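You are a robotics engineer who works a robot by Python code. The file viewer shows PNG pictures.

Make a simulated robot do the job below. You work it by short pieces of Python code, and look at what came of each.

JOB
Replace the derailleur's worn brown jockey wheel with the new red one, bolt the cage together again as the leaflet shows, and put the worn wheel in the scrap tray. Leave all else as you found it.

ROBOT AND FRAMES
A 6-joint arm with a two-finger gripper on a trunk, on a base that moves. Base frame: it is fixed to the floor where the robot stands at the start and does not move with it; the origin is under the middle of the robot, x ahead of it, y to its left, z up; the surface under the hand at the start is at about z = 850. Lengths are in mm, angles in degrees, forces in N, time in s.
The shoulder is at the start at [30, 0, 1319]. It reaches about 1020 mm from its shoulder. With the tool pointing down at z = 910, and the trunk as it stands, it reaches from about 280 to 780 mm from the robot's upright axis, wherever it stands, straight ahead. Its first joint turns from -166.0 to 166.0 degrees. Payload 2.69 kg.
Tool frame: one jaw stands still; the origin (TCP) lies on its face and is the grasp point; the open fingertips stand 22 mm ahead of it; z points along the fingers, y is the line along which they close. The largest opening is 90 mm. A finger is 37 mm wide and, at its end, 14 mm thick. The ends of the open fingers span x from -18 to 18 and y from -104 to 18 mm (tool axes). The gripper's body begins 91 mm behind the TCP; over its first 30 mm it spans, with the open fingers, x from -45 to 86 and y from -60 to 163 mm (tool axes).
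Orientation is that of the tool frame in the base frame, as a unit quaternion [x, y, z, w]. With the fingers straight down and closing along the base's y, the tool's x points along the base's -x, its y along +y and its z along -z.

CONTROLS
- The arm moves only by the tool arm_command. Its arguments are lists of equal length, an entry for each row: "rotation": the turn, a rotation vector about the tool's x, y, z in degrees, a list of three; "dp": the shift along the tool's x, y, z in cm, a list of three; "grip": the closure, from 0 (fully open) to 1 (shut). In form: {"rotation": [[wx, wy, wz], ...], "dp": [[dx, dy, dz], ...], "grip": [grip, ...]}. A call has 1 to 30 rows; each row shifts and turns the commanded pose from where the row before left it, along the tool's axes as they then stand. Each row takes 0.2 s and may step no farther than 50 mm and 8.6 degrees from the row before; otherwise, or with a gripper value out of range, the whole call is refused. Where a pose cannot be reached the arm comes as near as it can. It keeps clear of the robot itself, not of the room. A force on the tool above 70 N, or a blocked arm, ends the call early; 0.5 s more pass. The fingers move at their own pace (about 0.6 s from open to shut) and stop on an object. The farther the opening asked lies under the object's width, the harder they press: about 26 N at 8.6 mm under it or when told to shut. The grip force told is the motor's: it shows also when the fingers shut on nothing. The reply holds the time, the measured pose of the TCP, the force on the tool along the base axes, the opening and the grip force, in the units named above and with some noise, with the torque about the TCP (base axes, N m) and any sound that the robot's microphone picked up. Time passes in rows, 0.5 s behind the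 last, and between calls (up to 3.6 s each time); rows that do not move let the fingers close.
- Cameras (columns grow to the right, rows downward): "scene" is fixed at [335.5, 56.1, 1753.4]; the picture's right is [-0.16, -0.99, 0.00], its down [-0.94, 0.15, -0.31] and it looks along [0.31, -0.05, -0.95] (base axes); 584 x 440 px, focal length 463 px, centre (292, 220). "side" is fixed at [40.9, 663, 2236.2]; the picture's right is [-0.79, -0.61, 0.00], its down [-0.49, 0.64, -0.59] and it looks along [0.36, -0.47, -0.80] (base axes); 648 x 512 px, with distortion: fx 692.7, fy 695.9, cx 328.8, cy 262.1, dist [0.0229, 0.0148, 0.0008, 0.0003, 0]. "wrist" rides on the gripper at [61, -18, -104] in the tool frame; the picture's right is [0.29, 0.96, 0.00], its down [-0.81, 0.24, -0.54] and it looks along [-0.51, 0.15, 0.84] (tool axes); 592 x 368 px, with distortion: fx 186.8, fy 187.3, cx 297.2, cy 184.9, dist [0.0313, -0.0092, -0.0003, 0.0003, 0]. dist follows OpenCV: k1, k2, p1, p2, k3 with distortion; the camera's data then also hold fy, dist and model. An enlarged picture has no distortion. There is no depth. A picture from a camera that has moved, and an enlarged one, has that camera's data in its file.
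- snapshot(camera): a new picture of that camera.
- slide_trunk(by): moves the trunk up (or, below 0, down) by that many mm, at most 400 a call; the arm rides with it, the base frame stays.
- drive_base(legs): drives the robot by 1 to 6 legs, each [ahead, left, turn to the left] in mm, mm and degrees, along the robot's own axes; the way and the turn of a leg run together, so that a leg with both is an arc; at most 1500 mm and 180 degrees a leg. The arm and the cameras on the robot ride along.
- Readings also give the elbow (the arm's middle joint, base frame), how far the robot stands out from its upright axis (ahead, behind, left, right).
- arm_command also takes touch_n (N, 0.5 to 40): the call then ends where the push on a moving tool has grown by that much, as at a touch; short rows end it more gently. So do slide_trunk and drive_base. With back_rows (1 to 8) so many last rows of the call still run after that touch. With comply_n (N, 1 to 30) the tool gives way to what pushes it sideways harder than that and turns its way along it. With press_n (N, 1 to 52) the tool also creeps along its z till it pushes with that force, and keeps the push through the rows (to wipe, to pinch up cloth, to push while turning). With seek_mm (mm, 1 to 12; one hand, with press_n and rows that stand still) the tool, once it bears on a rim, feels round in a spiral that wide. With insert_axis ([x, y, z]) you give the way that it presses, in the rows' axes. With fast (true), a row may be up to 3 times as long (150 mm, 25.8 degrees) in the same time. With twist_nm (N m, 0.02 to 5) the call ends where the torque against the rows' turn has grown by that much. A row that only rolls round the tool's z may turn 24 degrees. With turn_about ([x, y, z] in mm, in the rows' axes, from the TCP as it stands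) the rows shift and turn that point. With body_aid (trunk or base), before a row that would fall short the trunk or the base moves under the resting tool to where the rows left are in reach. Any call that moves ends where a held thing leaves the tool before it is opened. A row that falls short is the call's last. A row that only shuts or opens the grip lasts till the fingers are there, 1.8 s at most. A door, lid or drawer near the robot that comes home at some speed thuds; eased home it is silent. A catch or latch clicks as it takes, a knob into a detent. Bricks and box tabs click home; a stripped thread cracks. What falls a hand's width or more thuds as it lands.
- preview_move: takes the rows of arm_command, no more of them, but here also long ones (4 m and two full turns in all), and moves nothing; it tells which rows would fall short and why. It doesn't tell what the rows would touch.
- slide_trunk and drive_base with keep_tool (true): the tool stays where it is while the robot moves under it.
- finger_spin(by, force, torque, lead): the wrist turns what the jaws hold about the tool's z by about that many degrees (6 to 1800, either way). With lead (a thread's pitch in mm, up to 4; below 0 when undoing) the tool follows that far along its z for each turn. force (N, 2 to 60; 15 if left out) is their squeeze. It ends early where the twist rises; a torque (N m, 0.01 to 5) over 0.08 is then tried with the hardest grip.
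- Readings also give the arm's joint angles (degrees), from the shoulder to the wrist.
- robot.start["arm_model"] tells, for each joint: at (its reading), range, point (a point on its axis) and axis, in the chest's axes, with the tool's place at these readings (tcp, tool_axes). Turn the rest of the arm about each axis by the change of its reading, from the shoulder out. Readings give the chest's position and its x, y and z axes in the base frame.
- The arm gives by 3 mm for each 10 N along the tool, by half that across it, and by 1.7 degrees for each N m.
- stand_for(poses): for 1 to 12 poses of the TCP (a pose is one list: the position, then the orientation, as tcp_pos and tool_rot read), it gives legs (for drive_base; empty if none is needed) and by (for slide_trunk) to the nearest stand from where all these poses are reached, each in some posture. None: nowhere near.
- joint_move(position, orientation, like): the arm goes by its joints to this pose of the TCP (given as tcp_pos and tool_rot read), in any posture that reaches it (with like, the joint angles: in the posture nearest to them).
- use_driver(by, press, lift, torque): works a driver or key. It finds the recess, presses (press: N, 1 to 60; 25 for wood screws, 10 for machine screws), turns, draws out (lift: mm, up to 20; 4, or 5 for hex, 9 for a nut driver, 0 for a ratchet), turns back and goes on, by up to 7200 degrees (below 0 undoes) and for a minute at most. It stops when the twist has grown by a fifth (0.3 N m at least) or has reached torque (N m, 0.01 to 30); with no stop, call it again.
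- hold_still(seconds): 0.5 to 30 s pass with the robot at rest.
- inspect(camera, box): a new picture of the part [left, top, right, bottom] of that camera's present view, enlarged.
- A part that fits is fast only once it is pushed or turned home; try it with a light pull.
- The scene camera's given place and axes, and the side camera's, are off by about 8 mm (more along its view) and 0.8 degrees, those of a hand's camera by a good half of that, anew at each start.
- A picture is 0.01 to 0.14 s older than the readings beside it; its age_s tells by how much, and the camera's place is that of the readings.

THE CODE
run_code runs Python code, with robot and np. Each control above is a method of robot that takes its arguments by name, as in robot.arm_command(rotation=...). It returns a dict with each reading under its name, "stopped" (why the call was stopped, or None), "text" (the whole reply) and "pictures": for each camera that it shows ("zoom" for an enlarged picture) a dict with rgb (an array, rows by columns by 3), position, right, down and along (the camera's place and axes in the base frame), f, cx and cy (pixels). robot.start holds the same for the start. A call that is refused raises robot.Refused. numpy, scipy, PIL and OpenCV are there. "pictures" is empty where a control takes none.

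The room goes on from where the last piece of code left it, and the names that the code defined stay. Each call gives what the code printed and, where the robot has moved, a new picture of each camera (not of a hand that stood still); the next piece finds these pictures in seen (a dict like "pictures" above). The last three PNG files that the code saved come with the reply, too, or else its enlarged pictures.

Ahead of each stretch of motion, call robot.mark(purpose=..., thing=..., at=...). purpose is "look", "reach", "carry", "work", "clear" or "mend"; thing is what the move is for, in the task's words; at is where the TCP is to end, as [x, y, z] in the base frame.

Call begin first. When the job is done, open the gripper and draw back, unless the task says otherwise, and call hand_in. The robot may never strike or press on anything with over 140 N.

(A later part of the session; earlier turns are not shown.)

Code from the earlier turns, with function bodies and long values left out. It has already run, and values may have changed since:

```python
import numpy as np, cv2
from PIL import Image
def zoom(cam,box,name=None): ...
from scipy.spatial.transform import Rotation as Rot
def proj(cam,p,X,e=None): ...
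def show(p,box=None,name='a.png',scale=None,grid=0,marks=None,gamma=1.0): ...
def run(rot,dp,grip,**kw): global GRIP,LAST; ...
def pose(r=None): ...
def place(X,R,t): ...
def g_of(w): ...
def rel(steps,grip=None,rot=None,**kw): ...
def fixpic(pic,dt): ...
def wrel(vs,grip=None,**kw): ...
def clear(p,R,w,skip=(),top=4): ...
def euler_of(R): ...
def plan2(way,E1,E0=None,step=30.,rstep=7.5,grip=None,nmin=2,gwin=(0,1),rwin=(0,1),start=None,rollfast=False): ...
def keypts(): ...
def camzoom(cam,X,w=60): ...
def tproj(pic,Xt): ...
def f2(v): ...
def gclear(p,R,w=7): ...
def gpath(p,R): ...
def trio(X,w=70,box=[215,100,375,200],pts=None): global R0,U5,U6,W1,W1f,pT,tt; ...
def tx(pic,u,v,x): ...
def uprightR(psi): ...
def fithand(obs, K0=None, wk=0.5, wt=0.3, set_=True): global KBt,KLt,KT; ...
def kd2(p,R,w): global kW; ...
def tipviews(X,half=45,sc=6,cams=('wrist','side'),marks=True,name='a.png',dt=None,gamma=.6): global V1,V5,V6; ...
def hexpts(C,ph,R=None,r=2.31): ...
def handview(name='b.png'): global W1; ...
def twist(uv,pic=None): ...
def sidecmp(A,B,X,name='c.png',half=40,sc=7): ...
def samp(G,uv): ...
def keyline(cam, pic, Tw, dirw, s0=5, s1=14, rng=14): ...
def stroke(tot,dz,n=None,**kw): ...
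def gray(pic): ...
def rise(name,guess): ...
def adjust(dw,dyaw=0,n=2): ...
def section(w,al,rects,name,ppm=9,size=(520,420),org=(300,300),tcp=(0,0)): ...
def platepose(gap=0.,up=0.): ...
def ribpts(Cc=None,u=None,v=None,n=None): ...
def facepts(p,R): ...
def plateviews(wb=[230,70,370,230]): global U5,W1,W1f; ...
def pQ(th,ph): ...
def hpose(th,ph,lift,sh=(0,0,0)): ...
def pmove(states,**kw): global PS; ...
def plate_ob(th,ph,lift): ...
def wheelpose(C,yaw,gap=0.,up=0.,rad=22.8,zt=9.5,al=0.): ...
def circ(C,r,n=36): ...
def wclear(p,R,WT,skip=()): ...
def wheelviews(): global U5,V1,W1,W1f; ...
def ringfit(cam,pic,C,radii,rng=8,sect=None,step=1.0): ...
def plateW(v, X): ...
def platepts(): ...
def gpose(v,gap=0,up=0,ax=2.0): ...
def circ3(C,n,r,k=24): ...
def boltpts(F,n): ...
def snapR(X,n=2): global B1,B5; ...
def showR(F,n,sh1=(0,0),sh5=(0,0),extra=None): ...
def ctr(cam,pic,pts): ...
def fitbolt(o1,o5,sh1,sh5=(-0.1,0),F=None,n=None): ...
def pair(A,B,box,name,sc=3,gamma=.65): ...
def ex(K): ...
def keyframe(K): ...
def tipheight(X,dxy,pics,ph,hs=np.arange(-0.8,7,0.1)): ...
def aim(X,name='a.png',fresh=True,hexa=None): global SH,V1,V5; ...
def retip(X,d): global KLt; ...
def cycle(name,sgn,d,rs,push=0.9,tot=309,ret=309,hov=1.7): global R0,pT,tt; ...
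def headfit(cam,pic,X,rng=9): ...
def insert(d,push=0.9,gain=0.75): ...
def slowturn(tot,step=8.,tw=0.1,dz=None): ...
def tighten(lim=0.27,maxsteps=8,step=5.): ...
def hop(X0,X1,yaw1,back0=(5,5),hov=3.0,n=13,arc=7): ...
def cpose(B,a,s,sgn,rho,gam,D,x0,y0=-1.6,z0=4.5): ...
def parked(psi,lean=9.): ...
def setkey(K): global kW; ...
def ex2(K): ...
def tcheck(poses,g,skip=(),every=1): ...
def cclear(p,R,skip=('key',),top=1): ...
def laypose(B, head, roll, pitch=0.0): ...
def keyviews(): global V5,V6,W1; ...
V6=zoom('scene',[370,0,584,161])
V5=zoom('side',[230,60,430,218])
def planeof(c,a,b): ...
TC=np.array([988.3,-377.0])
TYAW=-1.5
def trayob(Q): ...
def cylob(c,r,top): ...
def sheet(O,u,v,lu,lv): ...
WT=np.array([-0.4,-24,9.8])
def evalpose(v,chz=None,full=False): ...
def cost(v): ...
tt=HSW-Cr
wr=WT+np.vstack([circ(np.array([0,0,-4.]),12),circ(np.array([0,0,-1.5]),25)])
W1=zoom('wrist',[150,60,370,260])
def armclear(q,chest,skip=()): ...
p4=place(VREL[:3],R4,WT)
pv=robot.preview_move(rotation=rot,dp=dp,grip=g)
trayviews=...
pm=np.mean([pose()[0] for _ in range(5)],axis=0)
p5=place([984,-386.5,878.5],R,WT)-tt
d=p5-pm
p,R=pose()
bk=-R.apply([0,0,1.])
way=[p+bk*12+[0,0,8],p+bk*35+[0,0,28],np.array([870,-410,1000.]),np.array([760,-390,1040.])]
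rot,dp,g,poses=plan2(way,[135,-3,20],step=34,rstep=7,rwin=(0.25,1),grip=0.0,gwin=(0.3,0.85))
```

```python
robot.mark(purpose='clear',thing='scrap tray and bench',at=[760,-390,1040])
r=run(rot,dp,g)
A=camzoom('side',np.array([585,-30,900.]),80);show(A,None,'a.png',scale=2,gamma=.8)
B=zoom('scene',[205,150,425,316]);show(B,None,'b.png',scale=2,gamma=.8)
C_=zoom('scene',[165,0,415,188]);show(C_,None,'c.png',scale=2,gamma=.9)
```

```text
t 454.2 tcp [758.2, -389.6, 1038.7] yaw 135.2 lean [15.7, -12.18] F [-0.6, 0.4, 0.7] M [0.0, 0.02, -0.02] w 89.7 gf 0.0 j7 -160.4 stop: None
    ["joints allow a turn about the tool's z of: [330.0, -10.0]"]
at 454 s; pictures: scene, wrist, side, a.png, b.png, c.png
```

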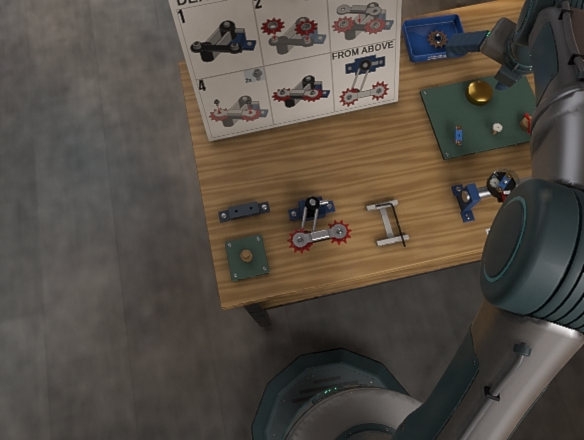

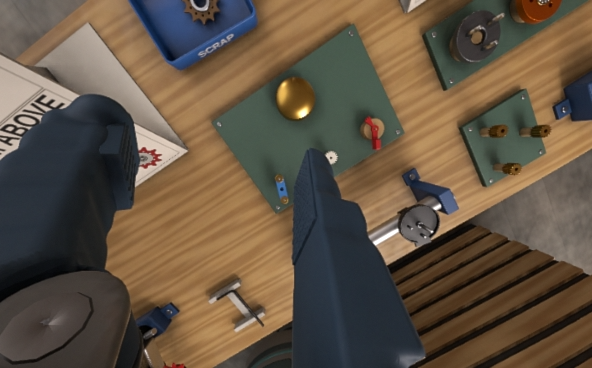

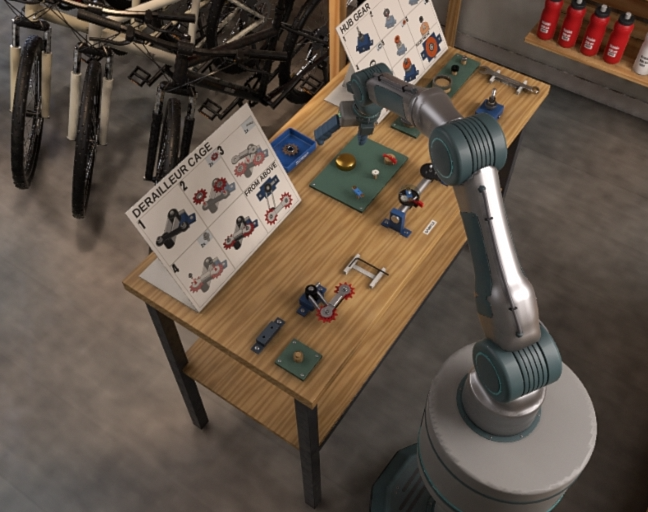

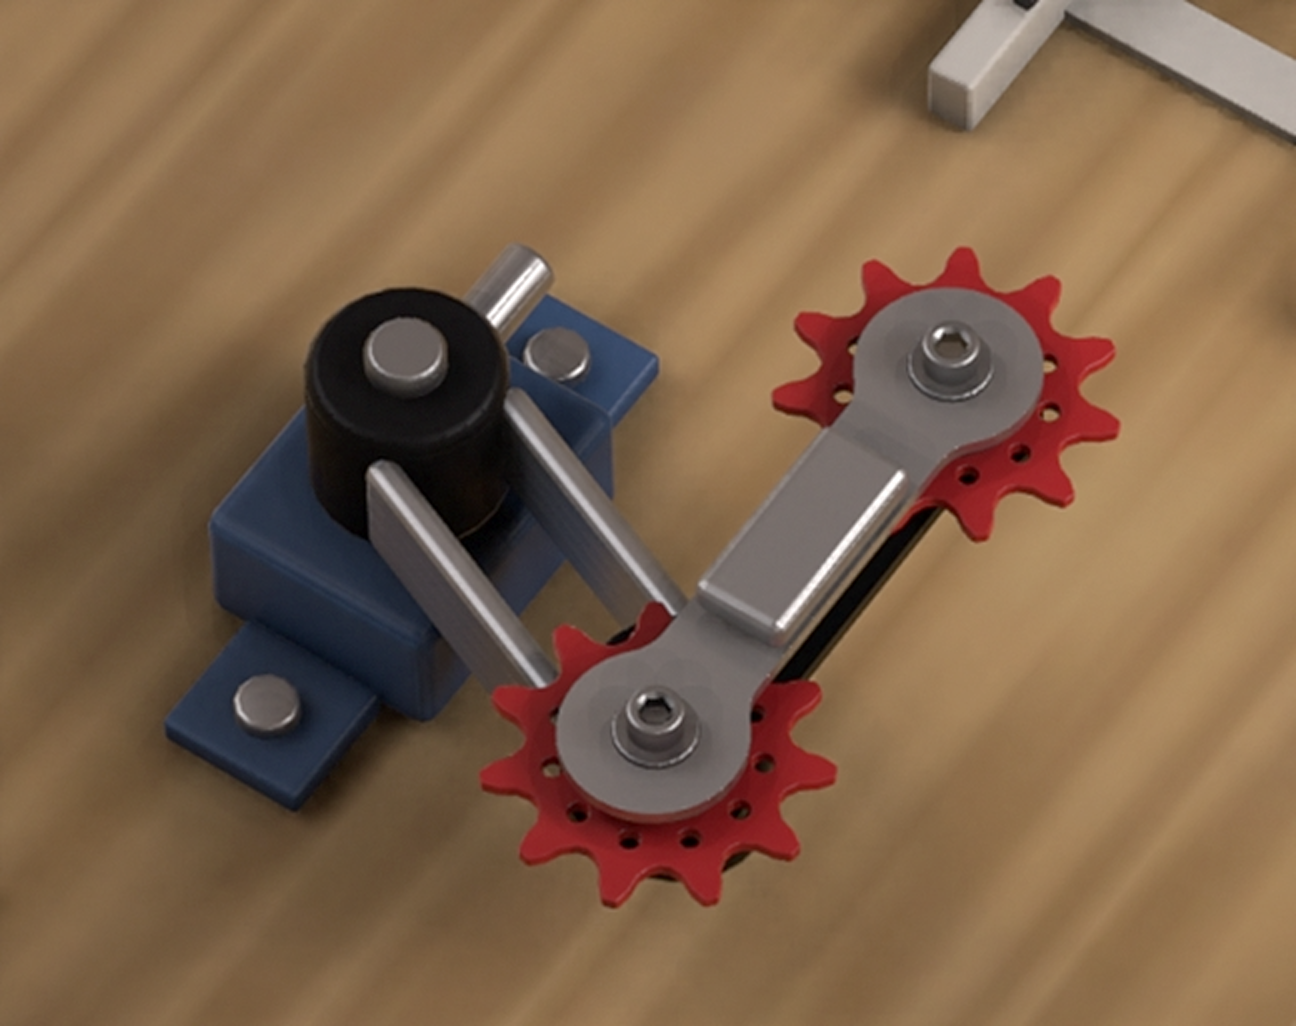

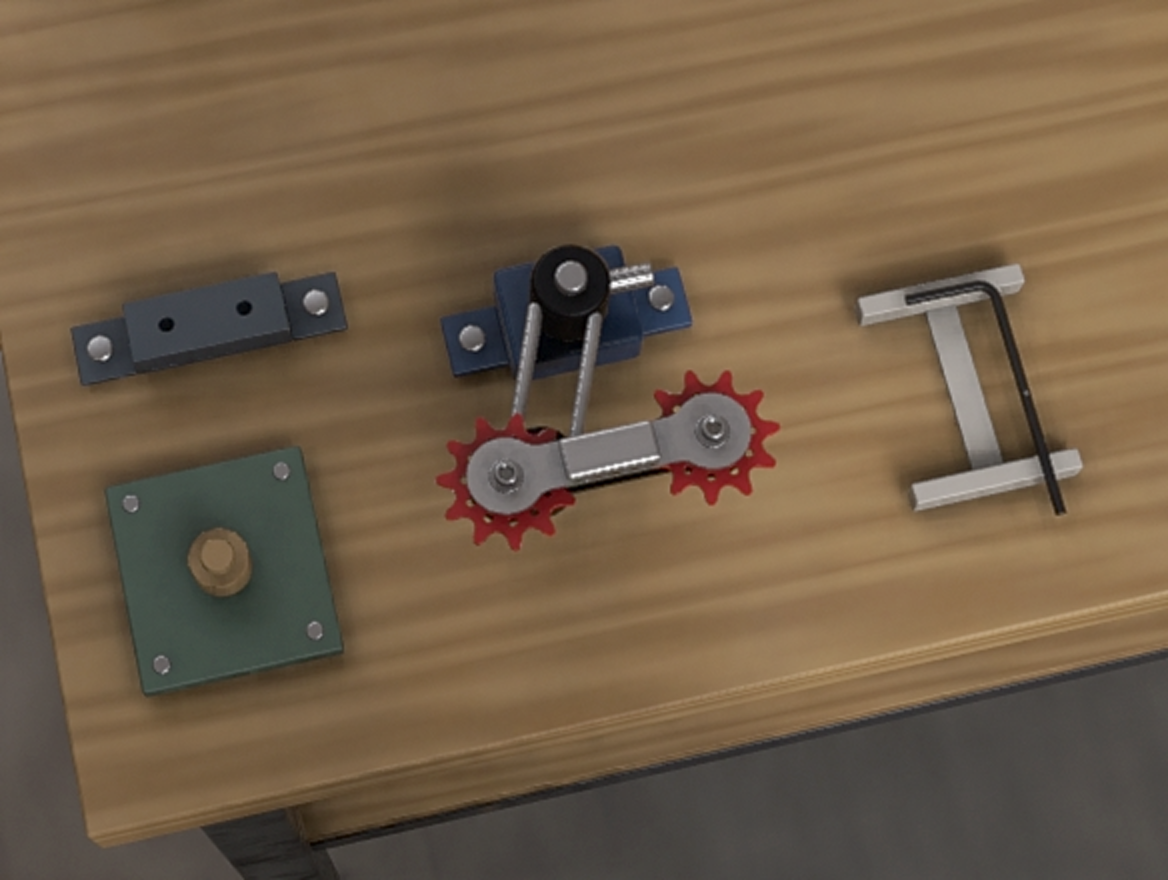

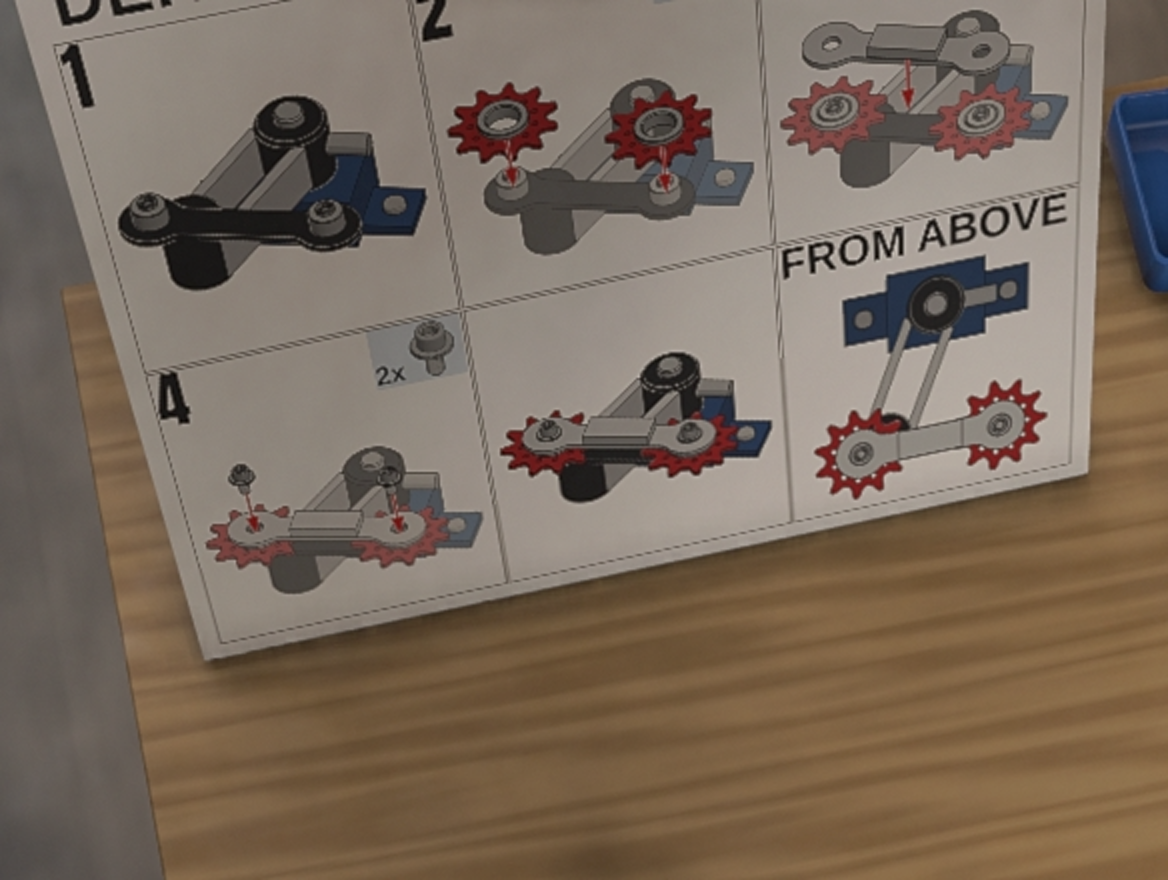

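```python
ims=[]
for cam in ('scene','side'):
    a0=robot.start['pictures'][cam]['rgb'];a1=robot.snapshot(camera=cam)['pictures'][cam]['rgb']
    f0=cv2.GaussianBlur(a0.astype(np.float32),(0,0),1);f1=cv2.GaussianBlur(a1.astype(np.float32),(0,0),1);f1*=np.median(f0/(f1+1),axis=(0,1))
    d=np.clip(np.abs(f0-f1).max(2)*4,0,255).astype(np.uint8)
    Image.fromarray(np.hstack([a0,a1,np.dstack([d]*3)])).save(cam+'_cmp.png')
try: print(rise('boltR',0),rise('boltL',0))
except Exception as e: print(e)
```

```text
(np.float64(0.01), np.float64(-0.01), np.float64(17.3)) (np.float64(-0.21), np.float64(-0.08), np.float64(21.2))
at 454 s; pictures: scene_cmp.png, side_cmp.png
```

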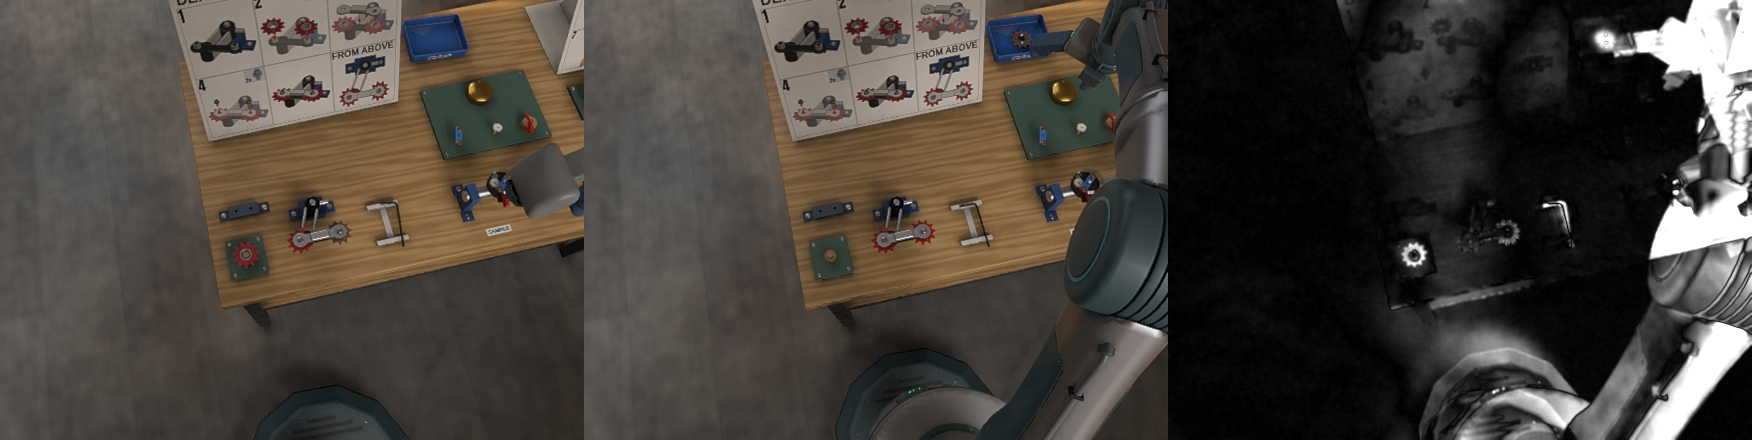

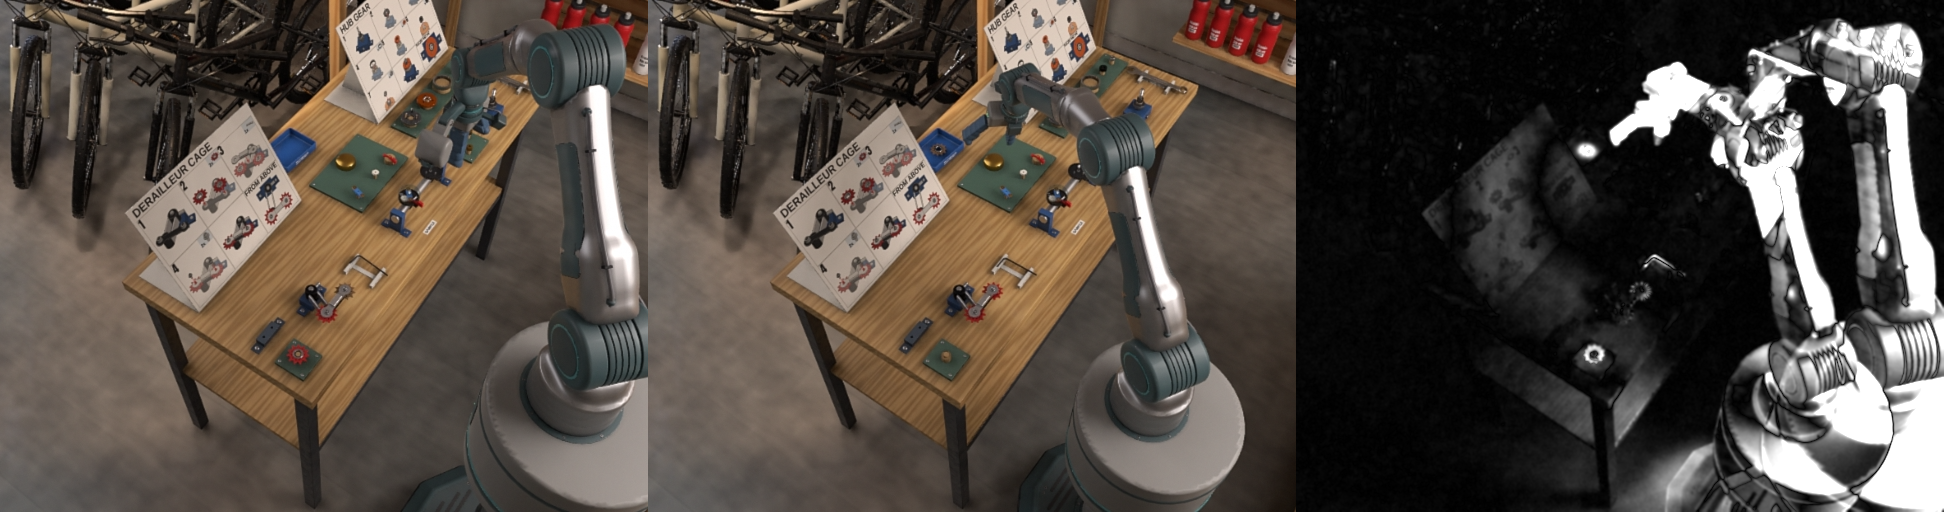

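Request:
hand_in()

```text
Handed in.
```

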